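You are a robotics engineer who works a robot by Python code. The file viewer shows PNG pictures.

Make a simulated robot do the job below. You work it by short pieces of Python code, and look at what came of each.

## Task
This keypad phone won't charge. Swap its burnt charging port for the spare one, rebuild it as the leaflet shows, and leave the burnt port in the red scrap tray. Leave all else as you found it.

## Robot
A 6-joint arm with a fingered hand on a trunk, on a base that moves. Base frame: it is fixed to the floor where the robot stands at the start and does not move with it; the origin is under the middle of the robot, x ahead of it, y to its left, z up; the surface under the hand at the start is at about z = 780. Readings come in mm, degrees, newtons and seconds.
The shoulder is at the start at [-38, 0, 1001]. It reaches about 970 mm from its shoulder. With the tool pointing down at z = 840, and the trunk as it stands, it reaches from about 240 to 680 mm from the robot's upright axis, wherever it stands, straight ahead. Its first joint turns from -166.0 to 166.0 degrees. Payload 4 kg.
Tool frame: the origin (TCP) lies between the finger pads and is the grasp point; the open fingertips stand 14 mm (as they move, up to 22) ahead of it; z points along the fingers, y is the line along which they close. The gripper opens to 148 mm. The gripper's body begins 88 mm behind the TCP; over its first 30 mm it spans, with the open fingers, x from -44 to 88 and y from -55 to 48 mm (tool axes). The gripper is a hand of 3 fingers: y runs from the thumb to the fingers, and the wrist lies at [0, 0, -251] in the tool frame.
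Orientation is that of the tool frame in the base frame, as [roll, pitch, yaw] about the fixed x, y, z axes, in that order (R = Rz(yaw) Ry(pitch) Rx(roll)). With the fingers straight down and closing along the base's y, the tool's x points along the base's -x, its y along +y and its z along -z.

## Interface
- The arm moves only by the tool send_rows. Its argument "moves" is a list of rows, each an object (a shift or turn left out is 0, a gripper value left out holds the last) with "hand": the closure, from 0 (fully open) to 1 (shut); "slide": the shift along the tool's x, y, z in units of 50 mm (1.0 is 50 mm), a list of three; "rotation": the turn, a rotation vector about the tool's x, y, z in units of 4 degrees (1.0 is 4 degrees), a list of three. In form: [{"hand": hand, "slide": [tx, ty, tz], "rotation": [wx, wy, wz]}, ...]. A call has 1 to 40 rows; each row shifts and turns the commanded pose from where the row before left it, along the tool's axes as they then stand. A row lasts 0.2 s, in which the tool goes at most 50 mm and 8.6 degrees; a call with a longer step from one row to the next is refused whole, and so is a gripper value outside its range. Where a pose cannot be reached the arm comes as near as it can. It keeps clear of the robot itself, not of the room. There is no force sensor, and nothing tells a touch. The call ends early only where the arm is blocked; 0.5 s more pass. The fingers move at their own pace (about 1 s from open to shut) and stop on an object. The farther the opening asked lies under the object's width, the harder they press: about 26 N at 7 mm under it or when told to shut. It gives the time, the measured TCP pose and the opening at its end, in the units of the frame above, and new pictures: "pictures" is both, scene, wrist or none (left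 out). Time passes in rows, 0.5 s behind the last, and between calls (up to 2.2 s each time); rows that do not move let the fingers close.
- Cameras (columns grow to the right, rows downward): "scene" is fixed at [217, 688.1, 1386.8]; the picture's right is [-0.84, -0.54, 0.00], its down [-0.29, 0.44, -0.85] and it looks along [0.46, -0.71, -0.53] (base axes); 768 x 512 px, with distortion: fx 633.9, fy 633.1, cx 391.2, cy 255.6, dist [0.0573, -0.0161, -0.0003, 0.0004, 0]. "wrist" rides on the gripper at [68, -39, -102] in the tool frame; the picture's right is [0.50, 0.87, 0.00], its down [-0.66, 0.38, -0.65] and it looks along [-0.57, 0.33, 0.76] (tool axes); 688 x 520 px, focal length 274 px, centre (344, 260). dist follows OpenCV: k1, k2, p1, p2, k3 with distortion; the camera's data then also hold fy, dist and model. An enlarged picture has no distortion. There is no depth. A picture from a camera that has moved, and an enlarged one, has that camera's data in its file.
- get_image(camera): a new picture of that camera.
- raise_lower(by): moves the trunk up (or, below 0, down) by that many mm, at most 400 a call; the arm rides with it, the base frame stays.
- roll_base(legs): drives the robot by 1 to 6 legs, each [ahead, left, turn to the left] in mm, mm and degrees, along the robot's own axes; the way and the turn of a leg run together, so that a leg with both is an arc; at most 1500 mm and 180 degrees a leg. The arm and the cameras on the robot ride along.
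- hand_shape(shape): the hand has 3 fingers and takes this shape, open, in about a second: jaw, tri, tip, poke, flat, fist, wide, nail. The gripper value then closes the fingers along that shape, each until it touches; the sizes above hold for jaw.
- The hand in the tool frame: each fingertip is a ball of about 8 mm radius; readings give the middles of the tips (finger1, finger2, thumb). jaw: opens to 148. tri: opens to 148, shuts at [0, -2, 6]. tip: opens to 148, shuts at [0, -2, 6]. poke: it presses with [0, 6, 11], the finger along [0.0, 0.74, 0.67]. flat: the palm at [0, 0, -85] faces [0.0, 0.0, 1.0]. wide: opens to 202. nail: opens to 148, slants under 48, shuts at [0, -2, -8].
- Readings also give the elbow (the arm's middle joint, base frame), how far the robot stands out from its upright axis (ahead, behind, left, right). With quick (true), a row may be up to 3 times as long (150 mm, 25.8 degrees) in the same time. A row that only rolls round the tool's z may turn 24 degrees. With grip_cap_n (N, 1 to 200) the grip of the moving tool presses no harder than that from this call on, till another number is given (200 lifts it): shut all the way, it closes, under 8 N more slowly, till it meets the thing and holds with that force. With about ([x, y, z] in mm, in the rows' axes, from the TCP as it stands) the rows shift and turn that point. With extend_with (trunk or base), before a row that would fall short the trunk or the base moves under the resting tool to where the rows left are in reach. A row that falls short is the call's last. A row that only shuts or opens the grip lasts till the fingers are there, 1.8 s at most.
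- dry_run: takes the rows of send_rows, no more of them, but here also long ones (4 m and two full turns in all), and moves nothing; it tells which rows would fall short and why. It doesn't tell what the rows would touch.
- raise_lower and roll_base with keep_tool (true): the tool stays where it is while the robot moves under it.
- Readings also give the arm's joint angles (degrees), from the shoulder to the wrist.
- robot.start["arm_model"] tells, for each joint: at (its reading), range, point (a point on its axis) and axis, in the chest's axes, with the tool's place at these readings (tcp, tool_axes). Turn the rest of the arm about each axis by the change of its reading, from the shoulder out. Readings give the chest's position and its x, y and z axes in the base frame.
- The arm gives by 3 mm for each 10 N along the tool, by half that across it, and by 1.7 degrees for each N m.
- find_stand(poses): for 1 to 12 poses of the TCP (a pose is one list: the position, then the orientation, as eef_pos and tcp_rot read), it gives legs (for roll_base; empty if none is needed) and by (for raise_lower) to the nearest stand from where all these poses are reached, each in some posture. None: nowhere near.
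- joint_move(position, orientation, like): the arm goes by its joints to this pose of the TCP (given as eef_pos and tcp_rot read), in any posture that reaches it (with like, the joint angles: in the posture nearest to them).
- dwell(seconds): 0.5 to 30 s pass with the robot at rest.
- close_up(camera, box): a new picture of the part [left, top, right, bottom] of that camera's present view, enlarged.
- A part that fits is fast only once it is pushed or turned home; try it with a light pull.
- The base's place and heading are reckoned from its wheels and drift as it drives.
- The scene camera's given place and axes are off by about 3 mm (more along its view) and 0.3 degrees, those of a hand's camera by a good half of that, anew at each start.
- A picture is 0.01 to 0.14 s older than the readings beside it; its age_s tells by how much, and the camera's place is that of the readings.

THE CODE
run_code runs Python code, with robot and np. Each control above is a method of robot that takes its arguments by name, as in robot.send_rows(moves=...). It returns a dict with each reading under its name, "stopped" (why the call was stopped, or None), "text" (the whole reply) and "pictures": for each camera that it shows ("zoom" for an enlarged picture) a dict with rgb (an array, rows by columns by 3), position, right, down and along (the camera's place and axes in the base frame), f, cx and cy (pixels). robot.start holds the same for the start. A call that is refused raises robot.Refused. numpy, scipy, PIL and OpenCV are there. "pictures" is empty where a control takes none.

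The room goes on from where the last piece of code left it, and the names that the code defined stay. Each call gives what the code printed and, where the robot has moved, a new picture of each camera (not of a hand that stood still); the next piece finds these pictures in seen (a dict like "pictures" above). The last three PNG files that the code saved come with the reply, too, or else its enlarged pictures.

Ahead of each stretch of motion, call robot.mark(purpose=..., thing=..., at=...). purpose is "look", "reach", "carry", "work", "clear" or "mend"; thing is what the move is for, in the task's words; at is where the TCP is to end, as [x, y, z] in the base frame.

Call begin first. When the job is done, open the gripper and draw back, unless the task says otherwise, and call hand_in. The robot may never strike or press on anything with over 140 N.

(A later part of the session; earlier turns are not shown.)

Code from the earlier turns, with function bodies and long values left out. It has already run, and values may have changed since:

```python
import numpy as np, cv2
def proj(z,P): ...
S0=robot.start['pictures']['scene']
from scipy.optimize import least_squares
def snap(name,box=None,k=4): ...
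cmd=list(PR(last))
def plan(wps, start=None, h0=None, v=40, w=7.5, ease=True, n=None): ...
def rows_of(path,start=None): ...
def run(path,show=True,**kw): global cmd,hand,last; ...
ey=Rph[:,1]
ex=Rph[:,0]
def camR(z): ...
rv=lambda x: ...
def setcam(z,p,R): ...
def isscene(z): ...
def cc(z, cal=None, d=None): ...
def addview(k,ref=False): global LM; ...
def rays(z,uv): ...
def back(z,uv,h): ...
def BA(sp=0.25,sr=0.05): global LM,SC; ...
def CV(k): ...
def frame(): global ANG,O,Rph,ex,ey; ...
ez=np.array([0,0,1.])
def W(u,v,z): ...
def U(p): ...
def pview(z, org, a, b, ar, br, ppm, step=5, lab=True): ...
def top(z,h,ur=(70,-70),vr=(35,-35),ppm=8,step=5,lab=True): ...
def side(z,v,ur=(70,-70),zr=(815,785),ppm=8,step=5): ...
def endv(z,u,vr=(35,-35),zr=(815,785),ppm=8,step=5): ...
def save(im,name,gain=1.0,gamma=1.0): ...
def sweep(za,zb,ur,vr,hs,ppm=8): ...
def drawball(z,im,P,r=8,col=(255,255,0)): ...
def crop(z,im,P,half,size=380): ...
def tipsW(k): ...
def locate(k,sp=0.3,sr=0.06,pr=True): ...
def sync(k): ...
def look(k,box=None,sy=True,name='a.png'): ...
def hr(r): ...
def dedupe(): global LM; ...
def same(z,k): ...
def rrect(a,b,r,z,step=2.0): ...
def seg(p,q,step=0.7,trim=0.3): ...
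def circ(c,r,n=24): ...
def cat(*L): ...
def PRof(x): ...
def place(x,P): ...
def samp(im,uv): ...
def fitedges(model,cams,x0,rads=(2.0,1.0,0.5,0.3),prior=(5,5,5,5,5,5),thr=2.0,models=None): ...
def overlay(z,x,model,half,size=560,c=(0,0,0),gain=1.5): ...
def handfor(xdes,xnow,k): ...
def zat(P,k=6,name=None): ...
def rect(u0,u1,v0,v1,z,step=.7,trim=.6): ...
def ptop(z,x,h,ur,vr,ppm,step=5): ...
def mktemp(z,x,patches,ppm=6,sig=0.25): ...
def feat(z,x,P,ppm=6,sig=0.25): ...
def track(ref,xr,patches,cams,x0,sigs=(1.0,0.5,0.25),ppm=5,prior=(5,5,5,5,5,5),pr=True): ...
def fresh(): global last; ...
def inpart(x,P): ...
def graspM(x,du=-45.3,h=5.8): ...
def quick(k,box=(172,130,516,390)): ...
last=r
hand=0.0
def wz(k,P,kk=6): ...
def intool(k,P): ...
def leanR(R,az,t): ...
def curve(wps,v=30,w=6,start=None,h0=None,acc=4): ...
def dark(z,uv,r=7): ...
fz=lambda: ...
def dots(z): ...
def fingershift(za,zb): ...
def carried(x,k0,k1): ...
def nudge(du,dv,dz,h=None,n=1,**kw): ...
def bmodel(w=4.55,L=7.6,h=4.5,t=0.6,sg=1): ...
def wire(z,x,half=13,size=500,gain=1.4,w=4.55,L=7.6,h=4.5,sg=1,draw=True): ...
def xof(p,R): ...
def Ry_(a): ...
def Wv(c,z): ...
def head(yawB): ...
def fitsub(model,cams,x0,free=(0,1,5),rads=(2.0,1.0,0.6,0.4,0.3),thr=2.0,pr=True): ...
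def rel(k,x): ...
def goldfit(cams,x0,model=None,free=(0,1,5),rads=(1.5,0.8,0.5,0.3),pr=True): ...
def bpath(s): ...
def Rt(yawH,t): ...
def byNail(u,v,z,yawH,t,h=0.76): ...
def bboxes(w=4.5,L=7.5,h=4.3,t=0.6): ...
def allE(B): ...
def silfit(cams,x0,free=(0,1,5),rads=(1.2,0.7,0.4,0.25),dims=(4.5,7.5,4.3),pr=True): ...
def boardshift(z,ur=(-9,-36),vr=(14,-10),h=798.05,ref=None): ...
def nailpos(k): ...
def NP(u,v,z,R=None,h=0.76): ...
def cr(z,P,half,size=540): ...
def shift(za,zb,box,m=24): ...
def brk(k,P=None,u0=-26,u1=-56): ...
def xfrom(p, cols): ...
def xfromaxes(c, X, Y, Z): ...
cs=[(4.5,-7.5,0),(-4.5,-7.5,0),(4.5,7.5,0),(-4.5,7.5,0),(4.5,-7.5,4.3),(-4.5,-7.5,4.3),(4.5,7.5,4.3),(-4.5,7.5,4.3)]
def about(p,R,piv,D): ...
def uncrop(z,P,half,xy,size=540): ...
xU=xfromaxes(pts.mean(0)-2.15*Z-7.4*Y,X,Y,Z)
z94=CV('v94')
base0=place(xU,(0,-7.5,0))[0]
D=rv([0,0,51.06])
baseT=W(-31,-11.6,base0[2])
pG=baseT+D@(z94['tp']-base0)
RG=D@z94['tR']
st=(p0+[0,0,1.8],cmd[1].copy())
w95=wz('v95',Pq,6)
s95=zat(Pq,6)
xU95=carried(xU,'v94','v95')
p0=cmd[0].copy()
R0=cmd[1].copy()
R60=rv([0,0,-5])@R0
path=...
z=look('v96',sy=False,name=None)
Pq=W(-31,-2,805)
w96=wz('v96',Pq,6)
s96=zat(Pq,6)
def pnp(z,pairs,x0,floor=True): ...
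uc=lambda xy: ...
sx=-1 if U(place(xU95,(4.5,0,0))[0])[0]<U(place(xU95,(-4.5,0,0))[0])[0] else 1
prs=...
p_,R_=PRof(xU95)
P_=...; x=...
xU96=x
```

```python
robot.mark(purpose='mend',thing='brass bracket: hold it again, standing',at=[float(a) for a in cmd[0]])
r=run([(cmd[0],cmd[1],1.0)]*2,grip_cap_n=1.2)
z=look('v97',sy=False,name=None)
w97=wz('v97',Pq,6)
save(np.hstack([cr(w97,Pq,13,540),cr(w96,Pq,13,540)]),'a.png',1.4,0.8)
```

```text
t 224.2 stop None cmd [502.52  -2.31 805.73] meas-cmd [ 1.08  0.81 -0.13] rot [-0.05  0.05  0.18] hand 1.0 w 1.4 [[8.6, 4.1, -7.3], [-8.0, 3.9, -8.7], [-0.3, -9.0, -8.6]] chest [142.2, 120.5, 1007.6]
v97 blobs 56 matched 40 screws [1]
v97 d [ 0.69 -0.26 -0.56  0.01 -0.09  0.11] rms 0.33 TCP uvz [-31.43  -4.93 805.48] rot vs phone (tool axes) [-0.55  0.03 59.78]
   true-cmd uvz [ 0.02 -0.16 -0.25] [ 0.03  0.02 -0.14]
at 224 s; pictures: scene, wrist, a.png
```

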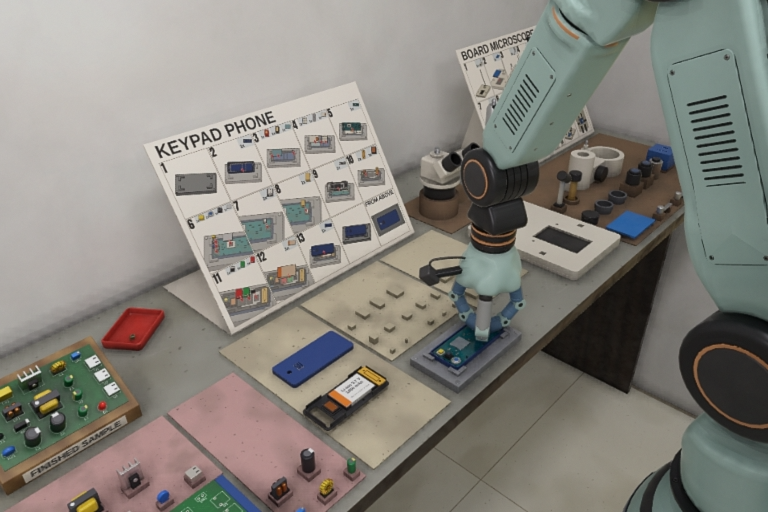

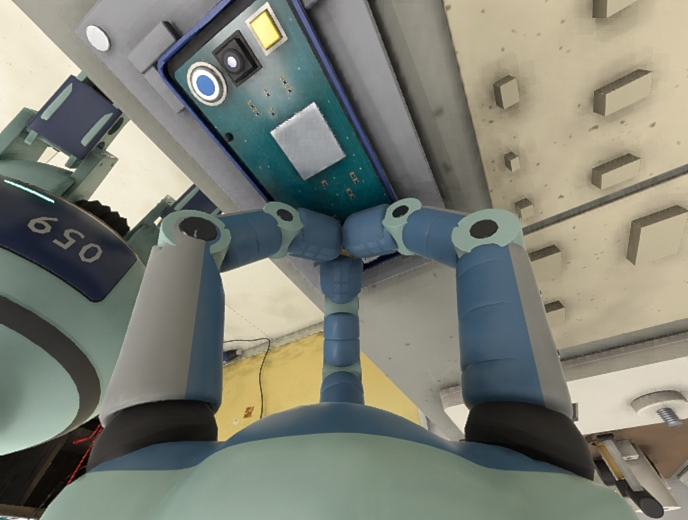

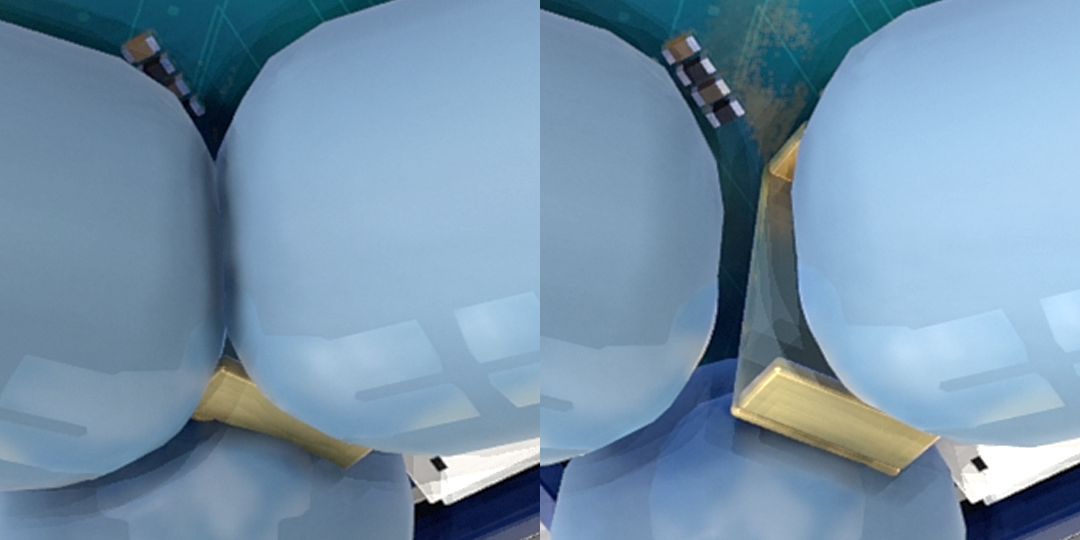

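```python
import inspect
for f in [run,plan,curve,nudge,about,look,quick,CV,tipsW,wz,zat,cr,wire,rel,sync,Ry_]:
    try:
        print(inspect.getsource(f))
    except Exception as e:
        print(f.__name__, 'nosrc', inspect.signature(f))
print(cmd,hand)
print(last['text'])
print(xU96)
```

```text
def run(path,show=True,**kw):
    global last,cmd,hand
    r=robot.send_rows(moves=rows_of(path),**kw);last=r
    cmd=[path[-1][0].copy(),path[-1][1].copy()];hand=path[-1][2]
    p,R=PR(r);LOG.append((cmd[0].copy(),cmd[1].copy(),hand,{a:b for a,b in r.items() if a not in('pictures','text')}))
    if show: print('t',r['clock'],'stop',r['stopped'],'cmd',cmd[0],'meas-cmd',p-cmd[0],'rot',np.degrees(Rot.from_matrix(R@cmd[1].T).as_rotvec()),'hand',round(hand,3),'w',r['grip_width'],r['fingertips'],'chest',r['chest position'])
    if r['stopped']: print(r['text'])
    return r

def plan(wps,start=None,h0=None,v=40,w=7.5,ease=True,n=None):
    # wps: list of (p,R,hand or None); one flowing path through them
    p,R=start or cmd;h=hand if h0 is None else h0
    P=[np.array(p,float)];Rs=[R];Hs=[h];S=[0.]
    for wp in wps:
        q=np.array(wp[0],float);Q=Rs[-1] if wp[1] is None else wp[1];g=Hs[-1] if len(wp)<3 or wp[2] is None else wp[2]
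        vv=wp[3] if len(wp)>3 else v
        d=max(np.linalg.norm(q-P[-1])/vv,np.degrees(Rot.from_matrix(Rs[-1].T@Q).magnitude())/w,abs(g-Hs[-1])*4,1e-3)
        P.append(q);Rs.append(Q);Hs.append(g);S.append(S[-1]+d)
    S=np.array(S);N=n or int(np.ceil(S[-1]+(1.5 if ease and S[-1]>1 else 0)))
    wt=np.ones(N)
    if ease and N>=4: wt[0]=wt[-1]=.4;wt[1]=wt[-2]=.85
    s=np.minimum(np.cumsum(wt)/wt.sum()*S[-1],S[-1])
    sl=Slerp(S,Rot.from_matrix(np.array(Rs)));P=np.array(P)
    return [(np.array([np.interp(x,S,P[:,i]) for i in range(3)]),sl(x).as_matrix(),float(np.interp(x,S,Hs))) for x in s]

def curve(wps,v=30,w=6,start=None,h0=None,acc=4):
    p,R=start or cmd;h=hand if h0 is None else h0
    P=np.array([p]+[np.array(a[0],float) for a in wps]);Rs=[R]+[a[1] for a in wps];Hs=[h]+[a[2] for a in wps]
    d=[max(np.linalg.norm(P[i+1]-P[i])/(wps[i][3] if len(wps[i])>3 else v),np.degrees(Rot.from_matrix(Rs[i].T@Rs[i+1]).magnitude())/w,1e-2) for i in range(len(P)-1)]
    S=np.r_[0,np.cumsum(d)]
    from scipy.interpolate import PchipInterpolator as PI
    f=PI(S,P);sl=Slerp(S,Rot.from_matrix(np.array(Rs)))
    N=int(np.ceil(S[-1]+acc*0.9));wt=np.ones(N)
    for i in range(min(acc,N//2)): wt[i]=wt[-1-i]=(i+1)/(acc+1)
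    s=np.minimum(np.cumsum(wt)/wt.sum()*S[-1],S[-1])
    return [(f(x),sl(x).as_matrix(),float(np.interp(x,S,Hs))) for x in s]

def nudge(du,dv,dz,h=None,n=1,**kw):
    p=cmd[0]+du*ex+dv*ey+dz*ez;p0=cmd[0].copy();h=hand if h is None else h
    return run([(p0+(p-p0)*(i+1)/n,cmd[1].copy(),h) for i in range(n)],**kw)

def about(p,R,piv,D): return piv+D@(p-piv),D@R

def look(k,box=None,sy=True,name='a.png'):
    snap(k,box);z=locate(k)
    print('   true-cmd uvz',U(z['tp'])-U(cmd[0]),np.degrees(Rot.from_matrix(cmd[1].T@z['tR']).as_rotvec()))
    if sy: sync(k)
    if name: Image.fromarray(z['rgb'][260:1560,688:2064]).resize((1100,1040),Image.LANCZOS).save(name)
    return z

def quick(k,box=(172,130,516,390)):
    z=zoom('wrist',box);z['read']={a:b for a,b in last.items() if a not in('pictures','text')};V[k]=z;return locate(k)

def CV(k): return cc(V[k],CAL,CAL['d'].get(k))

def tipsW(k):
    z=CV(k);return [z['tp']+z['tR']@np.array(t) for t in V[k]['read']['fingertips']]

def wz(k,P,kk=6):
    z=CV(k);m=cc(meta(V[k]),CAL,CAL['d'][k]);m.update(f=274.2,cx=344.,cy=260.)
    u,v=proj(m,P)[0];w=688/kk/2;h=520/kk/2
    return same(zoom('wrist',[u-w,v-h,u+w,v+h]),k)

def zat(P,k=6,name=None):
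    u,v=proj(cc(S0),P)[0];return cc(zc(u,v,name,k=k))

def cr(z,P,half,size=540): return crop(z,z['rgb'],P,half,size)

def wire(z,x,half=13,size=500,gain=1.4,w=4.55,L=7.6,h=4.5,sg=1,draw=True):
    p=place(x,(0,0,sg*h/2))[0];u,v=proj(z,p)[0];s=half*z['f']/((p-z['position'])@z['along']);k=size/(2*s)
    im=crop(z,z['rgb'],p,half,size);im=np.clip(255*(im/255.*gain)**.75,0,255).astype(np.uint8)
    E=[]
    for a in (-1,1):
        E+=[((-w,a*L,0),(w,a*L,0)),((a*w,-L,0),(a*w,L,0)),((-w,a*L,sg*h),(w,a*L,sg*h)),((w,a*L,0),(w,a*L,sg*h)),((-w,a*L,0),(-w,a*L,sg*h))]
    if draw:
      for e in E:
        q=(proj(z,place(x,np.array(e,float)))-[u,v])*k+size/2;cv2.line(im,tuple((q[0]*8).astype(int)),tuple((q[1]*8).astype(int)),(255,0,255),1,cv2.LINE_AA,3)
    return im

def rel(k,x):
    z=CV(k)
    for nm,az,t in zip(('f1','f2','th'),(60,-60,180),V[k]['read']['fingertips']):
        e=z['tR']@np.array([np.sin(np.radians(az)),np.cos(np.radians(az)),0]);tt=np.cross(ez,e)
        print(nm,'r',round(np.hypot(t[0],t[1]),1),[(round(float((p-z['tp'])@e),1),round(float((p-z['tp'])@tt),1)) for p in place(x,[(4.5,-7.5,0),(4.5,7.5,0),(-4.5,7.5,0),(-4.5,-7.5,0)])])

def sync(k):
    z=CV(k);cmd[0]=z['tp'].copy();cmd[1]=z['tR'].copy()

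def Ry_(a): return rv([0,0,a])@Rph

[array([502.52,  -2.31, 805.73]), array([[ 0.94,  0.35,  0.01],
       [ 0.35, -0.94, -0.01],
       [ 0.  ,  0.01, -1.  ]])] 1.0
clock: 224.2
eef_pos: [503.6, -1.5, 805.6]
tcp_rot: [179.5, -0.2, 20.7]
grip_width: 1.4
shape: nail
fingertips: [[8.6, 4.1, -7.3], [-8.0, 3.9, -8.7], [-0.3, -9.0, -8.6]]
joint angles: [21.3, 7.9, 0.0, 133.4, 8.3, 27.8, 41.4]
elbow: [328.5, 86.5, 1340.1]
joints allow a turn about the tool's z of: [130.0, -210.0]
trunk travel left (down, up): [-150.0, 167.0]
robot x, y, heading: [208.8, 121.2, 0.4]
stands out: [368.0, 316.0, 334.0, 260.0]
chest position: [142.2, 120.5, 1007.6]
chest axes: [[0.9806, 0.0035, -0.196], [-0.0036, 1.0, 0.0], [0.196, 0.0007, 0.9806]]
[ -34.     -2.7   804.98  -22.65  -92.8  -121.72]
at 224 s; pictures: none, as the robot has not moved
```

```python
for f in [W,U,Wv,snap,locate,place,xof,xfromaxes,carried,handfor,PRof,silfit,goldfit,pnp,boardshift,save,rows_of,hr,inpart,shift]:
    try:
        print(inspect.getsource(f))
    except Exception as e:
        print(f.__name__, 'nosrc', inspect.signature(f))
z=look('v98')
P=W(-32,-1,805)
zw=wz('v98',P,4)
zs=zat(P,6)
print(U(z['tp']),[U(t) for t in tipsW('v98')])
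save([wire(zw,xU96,half=22,size=700,draw=False),wire(zw,xU96,half=22,size=700),cr(zs,P,30,700)],'b.png')
```

```text
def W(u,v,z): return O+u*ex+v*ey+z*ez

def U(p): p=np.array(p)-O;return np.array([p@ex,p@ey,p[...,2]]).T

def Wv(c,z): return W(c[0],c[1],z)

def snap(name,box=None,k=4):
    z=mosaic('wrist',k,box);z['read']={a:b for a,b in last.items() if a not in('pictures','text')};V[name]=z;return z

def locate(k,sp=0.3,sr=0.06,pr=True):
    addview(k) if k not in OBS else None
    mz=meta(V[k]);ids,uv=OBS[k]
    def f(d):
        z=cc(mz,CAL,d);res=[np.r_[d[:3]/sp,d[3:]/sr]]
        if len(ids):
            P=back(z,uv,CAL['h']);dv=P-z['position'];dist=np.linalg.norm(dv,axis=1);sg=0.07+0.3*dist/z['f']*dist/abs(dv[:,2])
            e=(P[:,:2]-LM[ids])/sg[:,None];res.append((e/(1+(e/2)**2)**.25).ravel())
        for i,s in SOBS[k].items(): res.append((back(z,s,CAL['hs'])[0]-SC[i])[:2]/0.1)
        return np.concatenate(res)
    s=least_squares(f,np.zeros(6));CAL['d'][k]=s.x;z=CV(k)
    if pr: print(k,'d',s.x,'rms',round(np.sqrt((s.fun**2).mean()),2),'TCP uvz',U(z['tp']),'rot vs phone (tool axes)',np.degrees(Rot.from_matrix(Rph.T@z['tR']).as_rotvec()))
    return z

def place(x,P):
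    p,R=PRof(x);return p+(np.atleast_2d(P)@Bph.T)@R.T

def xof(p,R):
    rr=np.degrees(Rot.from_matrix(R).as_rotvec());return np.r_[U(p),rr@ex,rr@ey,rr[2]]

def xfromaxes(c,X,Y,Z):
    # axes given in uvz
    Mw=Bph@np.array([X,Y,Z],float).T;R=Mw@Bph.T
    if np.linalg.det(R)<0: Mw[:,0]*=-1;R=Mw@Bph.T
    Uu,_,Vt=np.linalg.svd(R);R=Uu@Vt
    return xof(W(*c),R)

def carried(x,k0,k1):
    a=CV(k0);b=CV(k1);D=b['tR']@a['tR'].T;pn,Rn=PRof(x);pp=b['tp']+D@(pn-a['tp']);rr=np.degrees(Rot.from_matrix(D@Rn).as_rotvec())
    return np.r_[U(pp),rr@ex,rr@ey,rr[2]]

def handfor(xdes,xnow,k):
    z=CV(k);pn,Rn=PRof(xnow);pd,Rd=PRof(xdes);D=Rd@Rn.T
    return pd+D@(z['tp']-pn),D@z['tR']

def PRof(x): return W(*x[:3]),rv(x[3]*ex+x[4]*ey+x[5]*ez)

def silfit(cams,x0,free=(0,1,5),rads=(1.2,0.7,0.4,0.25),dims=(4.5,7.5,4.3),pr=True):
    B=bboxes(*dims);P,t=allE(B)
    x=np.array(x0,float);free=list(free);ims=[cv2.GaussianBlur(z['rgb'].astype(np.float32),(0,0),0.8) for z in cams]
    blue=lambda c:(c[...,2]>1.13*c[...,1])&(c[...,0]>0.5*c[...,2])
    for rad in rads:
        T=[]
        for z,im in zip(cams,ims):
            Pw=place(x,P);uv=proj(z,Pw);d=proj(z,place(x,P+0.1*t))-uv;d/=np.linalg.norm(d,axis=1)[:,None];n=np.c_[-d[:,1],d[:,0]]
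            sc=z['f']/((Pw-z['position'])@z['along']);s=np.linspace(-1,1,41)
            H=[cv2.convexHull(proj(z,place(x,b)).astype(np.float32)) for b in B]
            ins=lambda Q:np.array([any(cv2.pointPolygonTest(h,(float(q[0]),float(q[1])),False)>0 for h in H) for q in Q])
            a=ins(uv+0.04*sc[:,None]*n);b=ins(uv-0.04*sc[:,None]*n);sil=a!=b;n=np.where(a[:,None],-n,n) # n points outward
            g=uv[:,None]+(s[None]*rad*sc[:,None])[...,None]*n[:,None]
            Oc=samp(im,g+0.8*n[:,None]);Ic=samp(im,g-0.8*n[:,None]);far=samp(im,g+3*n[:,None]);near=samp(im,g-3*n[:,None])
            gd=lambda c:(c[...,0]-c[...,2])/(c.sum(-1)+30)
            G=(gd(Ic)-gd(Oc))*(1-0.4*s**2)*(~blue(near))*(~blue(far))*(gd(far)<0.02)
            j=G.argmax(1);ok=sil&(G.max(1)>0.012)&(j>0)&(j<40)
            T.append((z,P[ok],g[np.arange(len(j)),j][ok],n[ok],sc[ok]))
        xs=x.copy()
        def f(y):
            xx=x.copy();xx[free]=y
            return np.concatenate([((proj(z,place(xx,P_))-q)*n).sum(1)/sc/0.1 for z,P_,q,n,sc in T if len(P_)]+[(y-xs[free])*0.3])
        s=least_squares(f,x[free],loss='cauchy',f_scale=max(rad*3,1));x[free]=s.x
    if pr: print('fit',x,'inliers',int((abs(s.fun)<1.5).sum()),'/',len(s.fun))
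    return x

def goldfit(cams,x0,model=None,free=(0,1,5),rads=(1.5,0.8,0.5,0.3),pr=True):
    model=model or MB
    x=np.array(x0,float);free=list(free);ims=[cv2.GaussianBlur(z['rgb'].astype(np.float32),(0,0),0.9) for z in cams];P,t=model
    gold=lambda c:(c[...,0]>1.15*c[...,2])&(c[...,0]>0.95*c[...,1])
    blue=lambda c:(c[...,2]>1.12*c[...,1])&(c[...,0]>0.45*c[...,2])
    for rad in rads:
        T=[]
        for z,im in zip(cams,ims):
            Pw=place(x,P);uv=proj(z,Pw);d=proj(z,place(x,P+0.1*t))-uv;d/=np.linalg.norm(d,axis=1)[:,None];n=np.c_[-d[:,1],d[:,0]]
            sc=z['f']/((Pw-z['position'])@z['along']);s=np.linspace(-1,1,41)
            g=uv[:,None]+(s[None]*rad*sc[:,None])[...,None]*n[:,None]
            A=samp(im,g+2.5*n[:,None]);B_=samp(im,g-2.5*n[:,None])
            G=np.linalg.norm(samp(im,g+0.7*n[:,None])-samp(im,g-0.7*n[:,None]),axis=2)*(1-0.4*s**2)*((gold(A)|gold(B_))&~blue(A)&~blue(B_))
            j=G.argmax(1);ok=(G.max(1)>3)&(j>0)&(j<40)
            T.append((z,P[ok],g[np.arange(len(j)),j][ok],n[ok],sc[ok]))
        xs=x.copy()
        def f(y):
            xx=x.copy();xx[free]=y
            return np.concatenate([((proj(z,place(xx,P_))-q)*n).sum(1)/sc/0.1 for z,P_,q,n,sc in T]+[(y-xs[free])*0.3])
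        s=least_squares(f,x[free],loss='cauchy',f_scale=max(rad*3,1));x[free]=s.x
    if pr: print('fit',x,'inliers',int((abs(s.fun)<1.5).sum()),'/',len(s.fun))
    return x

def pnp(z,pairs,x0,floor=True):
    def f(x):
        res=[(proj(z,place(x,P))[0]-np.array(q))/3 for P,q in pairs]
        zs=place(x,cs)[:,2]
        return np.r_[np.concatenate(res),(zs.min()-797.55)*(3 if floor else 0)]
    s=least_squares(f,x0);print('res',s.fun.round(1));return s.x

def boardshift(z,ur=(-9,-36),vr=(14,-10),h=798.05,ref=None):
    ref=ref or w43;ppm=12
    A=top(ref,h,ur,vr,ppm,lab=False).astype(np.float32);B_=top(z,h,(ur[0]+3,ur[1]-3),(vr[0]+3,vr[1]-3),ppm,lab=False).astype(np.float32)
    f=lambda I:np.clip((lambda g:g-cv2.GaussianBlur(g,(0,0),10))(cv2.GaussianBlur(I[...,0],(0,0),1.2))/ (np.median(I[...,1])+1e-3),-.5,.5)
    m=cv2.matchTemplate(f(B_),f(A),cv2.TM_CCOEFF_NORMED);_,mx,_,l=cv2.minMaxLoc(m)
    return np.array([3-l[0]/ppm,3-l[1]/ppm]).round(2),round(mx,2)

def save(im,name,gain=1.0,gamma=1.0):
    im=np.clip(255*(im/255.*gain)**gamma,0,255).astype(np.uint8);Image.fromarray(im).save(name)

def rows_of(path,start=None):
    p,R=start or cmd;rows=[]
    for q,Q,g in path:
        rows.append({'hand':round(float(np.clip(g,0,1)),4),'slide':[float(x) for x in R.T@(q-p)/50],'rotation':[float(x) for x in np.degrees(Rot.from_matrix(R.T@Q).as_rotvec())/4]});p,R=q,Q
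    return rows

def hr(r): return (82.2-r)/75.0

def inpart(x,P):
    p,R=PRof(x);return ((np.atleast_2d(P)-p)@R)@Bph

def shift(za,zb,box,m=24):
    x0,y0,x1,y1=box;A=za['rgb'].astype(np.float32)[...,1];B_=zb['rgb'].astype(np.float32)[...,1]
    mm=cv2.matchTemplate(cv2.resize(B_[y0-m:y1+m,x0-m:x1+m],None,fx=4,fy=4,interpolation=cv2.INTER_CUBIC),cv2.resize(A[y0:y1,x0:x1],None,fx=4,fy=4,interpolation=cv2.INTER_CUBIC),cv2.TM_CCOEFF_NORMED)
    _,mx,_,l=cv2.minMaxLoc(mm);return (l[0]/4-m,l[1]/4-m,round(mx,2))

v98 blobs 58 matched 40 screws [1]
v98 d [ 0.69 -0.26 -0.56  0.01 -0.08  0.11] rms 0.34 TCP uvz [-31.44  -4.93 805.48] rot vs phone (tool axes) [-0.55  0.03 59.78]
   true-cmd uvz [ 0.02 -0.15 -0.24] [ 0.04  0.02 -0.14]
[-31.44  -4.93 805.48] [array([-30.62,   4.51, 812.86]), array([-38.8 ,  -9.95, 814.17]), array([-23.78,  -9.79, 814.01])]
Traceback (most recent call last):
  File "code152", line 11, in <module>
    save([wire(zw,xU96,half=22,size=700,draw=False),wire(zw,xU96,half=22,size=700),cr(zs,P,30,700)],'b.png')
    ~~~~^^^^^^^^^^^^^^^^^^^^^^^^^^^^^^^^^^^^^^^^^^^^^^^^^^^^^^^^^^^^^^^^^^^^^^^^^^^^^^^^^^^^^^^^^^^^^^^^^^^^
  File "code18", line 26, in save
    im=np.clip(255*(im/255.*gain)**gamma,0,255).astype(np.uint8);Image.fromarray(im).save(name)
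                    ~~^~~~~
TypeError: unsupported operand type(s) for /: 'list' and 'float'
at 224 s; pictures: a.png
```

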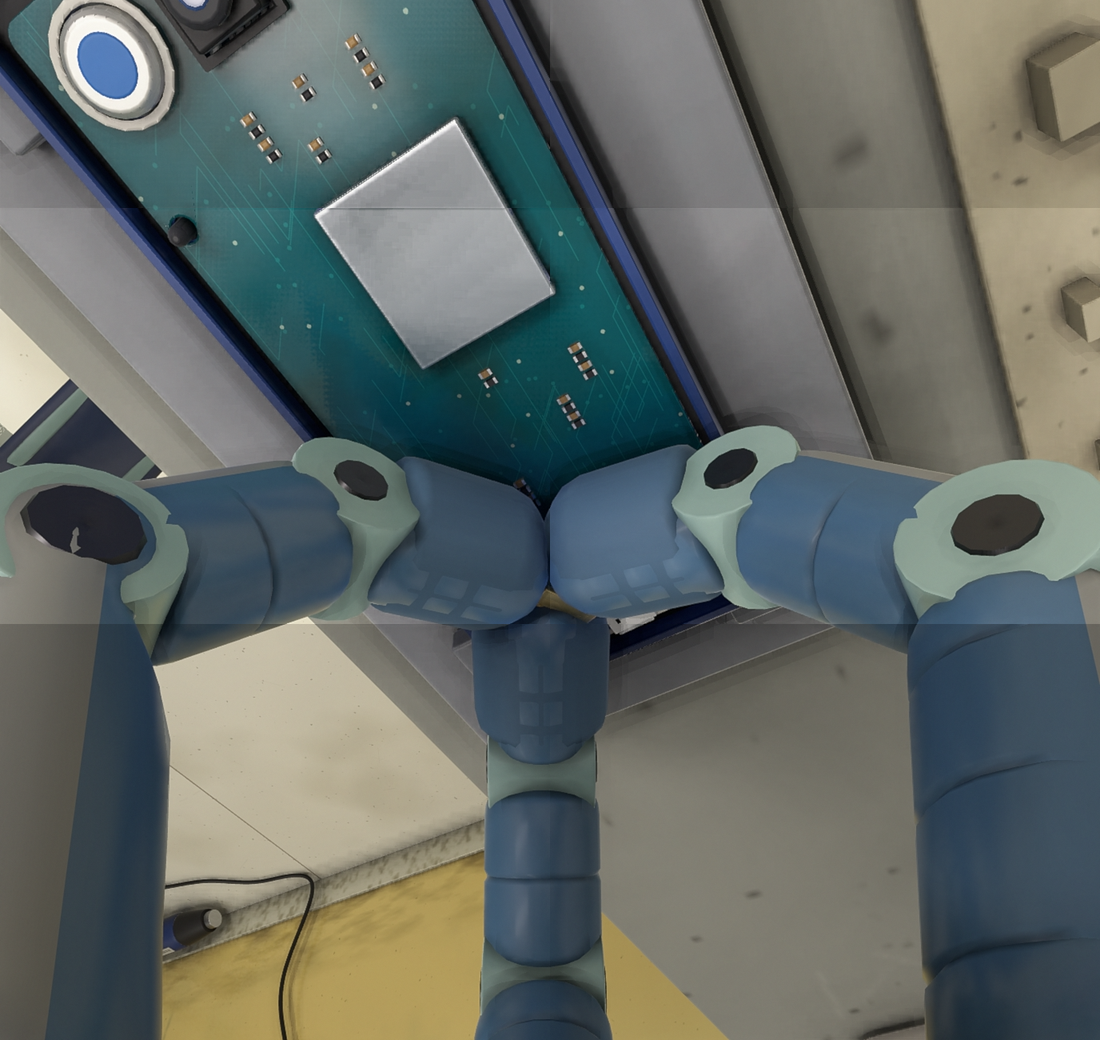

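```python
save(np.hstack([wire(zw,xU96,half=22,size=600,draw=False),wire(zw,xU96,half=22,size=600)]),'b.png')
save(np.hstack([wire(zs,xU96,half=25,size=600,draw=False),wire(zs,xU96,half=25,size=600)]),'c.png')
print(U(place(xU96,cs)).round(2));print(cs)
print(U(cc(S0)['position']))
```

```text
[[-36.62   1.21 797.61]
 [-28.85  -3.32 797.94]
 [-39.15  -2.08 812.03]
 [-31.38  -6.61 812.36]
 [-34.58   4.81 798.79]
 [-26.81   0.28 799.12]
 [-37.11   1.52 813.2 ]
 [-29.34  -3.01 813.54]]
[(4.5, -7.5, 0), (-4.5, -7.5, 0), (4.5, 7.5, 0), (-4.5, 7.5, 0), (4.5, -7.5, 4.3), (-4.5, -7.5, 4.3), (4.5, 7.5, 4.3), (-4.5, 7.5, 4.3)]
[ 603.31 -400.62 1386.55]
at 224 s; pictures: b.png, c.png
```

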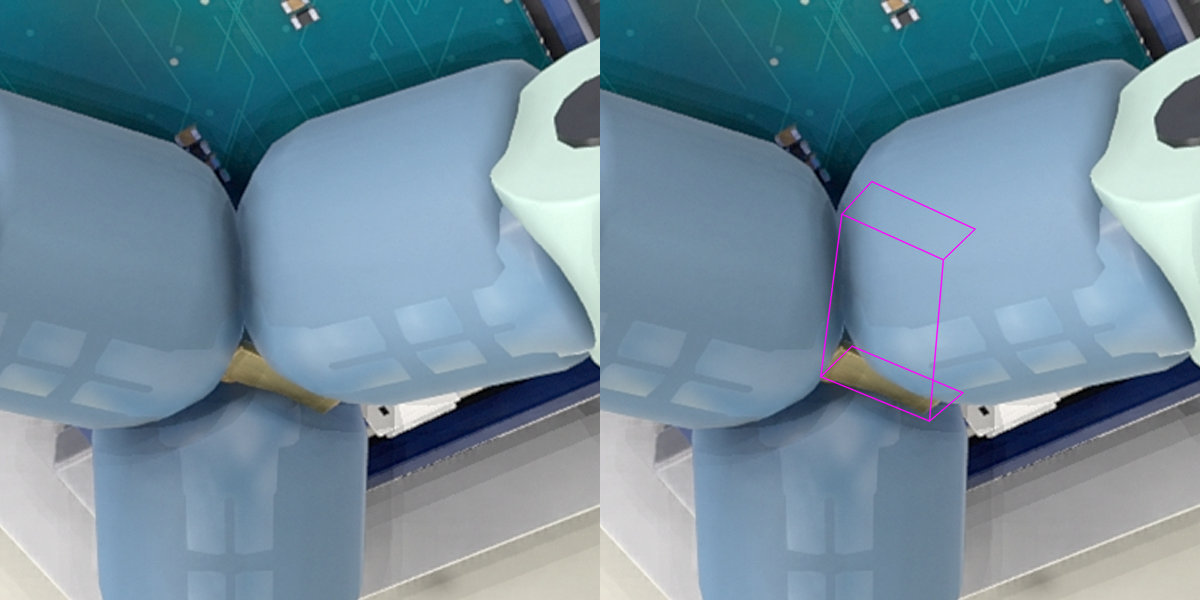

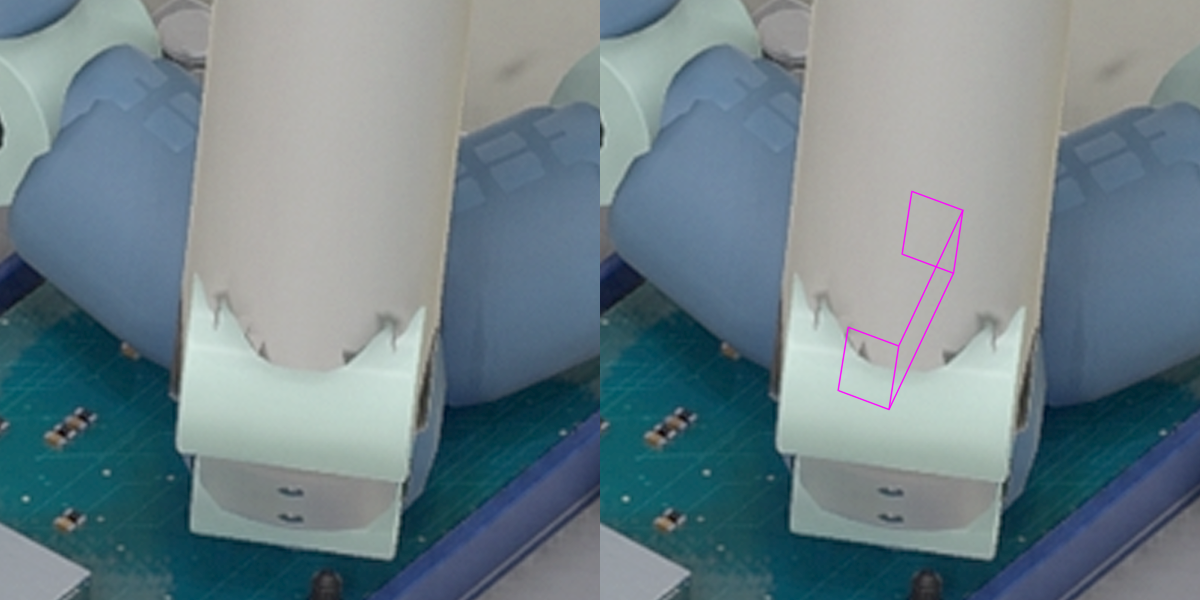

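```python
robot.mark(purpose='mend',thing='bracket',at=list(W(-31,-14,807)))
nudge(0,0,1.8,n=3,grip_cap_n=1.5)
z=look('v99',sy=False,name=None)
xU=carried(xU96,'v98','v99')
zw2=wz('v99',P+1.8*ez,4)
print(xU)
save(np.hstack([wire(zw,xU96,half=22,size=600,draw=True),wire(zw2,xU,half=22,size=600)]),'b.png')
```

```text
t 224.9 stop None cmd [502.38  -2.27 807.28] meas-cmd [0.82 0.17 0.32] rot [-0.09  0.06  0.04] hand 1.0 w 1.3 [[8.1, 4.0, -6.8], [-8.0, 3.9, -8.7], [-0.3, -9.0, -8.6]] chest [142.2, 120.5, 1007.6]
v99 blobs 57 matched 39 screws [1]
v99 d [-0.29  0.54  0.23  0.05  0.    0.08] rms 0.28 TCP uvz [-31.45  -4.85 807.07] rot vs phone (tool axes) [-0.55  0.01 59.79]
   true-cmd uvz [-0.01  0.08 -0.21] [-0.01 -0.01  0.01]
[ -34.01   -2.62  806.57  -22.66  -92.82 -121.72]
at 225 s; pictures: scene, wrist, b.png
```

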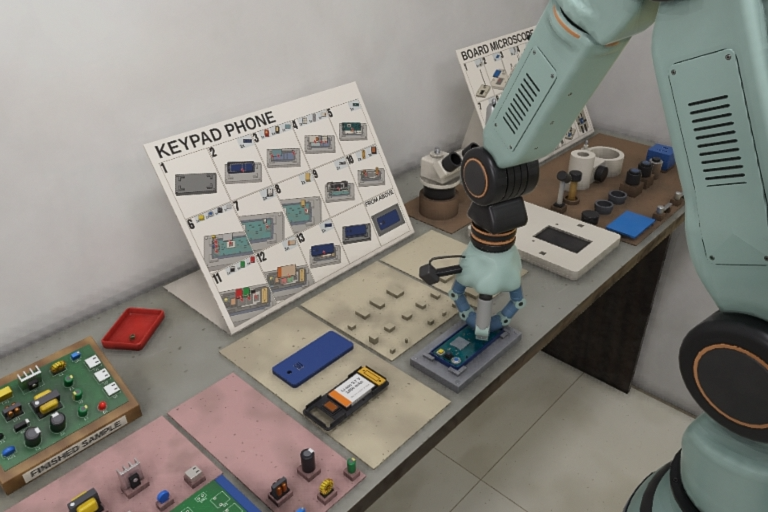

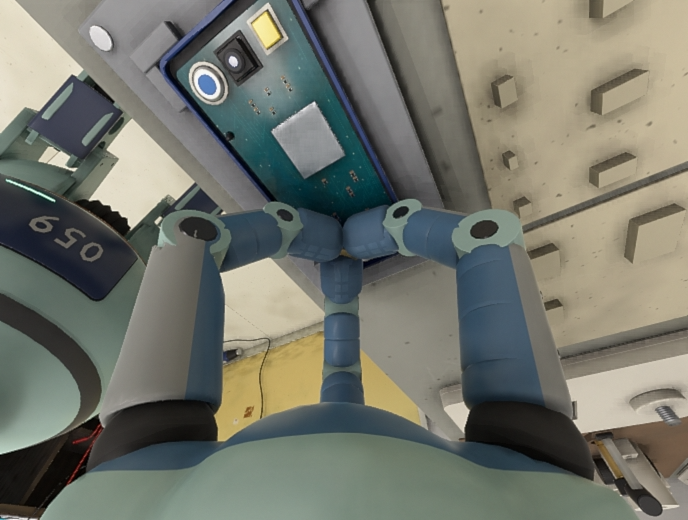

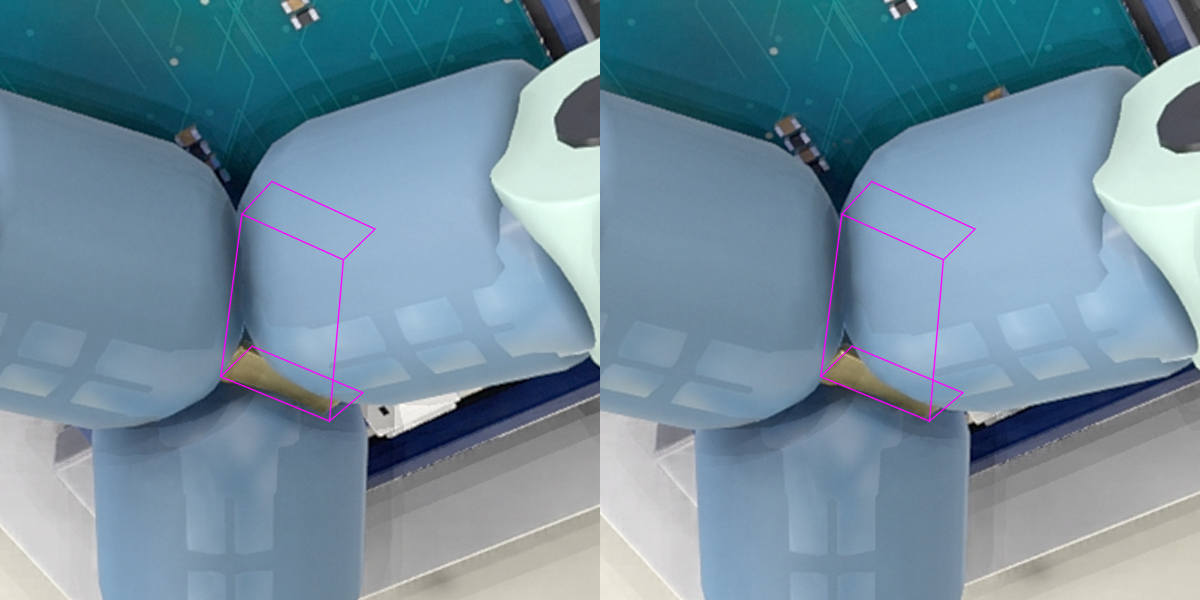

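```python
sync('v99')
C=place(xU,cs);bc=(C[0]+C[1])/2;e=U(C[1])-U(C[0]);az=np.degrees(np.arctan2(-e[1],e[0]));print(U(bc),az)
def poseB(u,v,dz,a):
    p,R=about(cmd[0],cmd[1],bc,rv([0,0,a]));return p+(W(u,v,bc[2]+dz)-bc),R
p1,R1=poseB(-35,-9.0,0.2,-az*0.55);p2,R2=poseB(-41,-11.6,0.2,-az*0.9);p3,R3=poseB(-47.7,-11.6,0.0,-az)
print(U(p1),U(p2),U(p3))
robot.mark(purpose='carry',thing='bracket',at=list(p3))
run(curve([(p1,R1,1.0),(p2,R2,1.0),(p3,R3,1.0)],v=2.5,w=4,acc=3))
z=look('v100',sy=False)
xU2=carried(xU,'v99','v100');print(U(place(xU2,cs)).round(2))
P=W(-47,-8,802)
zw3=wz('v100',P,4);zs=zat(P,6)
save(np.hstack([wire(zw3,xU2,half=22,size=600,draw=False),wire(zw3,xU2,half=22,size=600)]),'b.png')
save(np.hstack([wire(zs,xU2,half=25,size=600,draw=False),wire(zs,xU2,half=25,size=600)]),'c.png')
```

```text
[-32.75  -0.97 799.36] 30.213686183885372
[-32.65 -12.34 807.27] [-38.07 -14.45 807.27] [-44.63 -14.29 807.07]
t 227.8 stop None cmd [490.95 -13.72 807.07] meas-cmd [ 1.15  0.82 -0.07] rot [ 0.24 -0.07 -0.24] hand 1.0 w 1.3 [[8.2, 3.9, -8.0], [-7.2, 3.7, -6.6], [-0.3, -9.0, -8.6]] chest [142.1, 120.4, 1007.6]
v100 blobs 25 matched 20 screws [1, 3]
v100 d [ 0.6   0.41 -0.47  0.12 -0.07  0.19] rms 0.4 TCP uvz [-43.99 -14.69 807.59] rot vs phone (tool axes) [-0.44  0.04 90.04]
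   true-cmd uvz [ 0.64 -0.4   0.52] [0.2  0.03 0.05]
[[-51.54 -12.   799.69]
 [-42.54 -12.   800.05]
 [-52.11 -16.12 814.1 ]
 [-43.12 -16.12 814.46]
 [-51.59  -7.87 800.87]
 [-42.59  -7.86 801.23]
 [-52.16 -11.99 815.28]
 [-43.17 -11.98 815.64]]
at 228 s; pictures: scene, wrist, a.png, b.png, c.png
```

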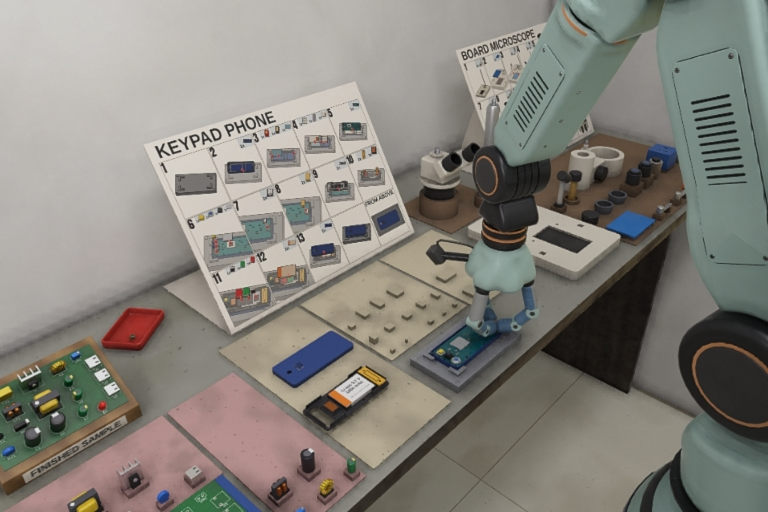

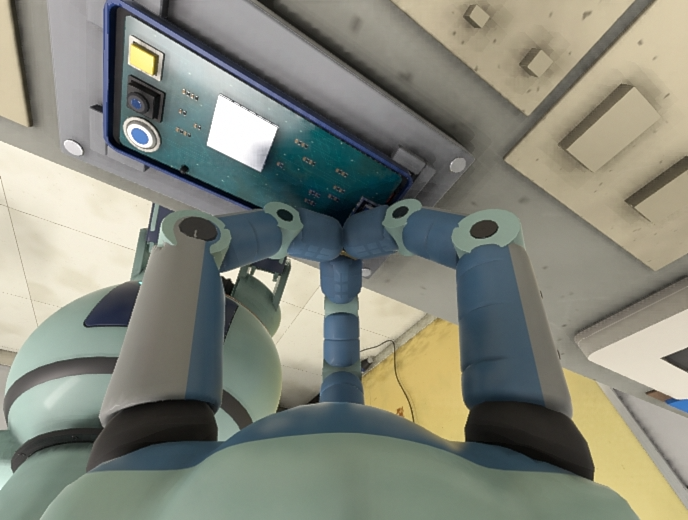

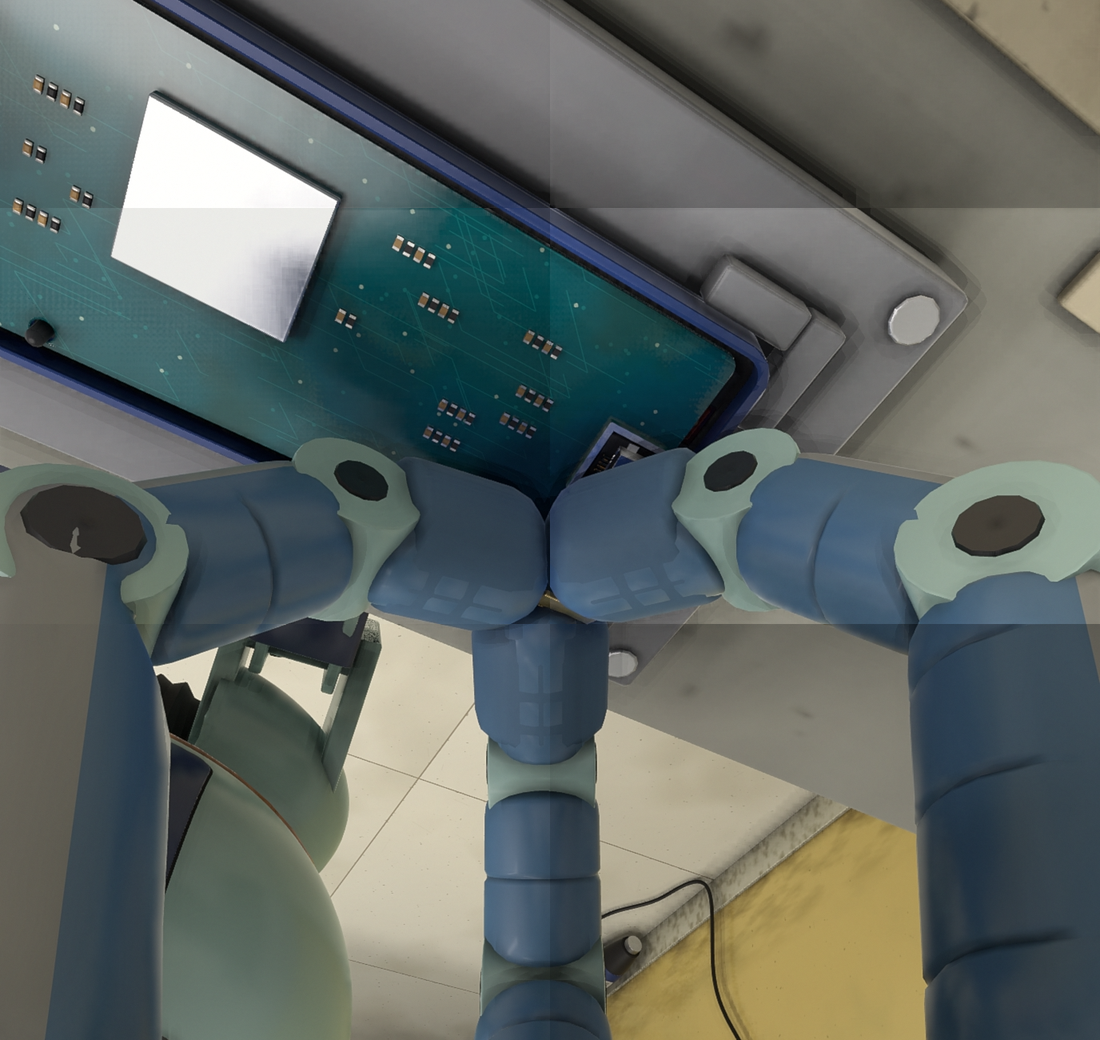

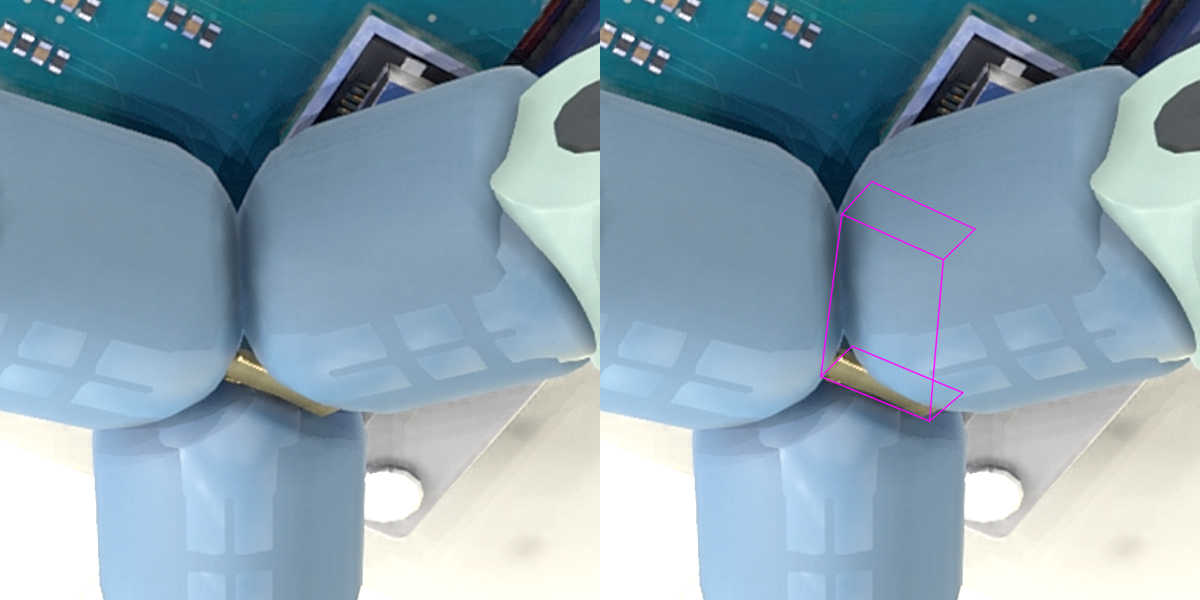

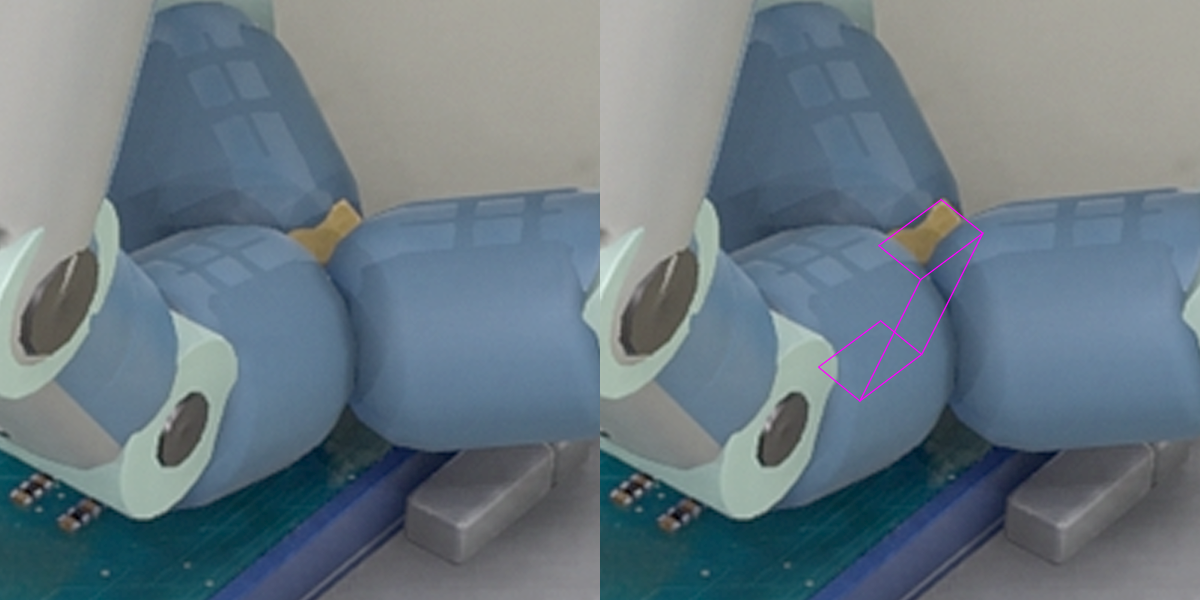

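```python
Pt=place(xU2,(0,7.5,2))[0]
zw3=wz('v100',Pt,6);zs=zat(Pt,6)
def wire2(z,x,Pc,half,size=700,draw=True,gain=1.3):
    u,v=proj(z,Pc)[0];s=half*z['f']/((Pc-z['position'])@z['along']);k=size/(2*s)
    im=crop(z,z['rgb'],Pc,half,size);im=np.clip(255*(im/255.*gain)**.8,0,255).astype(np.uint8)
    w,L,h=4.5,7.5,4.3;E=[]
    for a in (-1,1):
        E+=[((-w,a*L,0),(w,a*L,0)),((a*w,-L,0),(a*w,L,0)),((-w,a*L,h),(w,a*L,h)),((w,a*L,0),(w,a*L,h)),((-w,a*L,0),(-w,a*L,h))]
    if draw:
      for e in E:
        q=(proj(z,place(x,np.array(e,float)))-[u,v])*k+size/2;cv2.line(im,tuple((q[0]*8).astype(int)),tuple((q[1]*8).astype(int)),(255,0,255),1,cv2.LINE_AA,3)
    return im
save(np.hstack([wire2(zw3,xU2,Pt,7,draw=False),wire2(zw3,xU2,Pt,7)]),'b.png')
save(np.hstack([wire2(zs,xU2,Pt,7,draw=False),wire2(zs,xU2,Pt,7)]),'c.png')
print(boardshift(z,(-5,-19),(15,7)),boardshift(z,(-15,-36),(14,0)))
```

```text
(array([ 0.  , -0.08]), 0.95) (array([ 0.  , -0.08]), 0.69)
at 228 s; pictures: b.png, c.png
```

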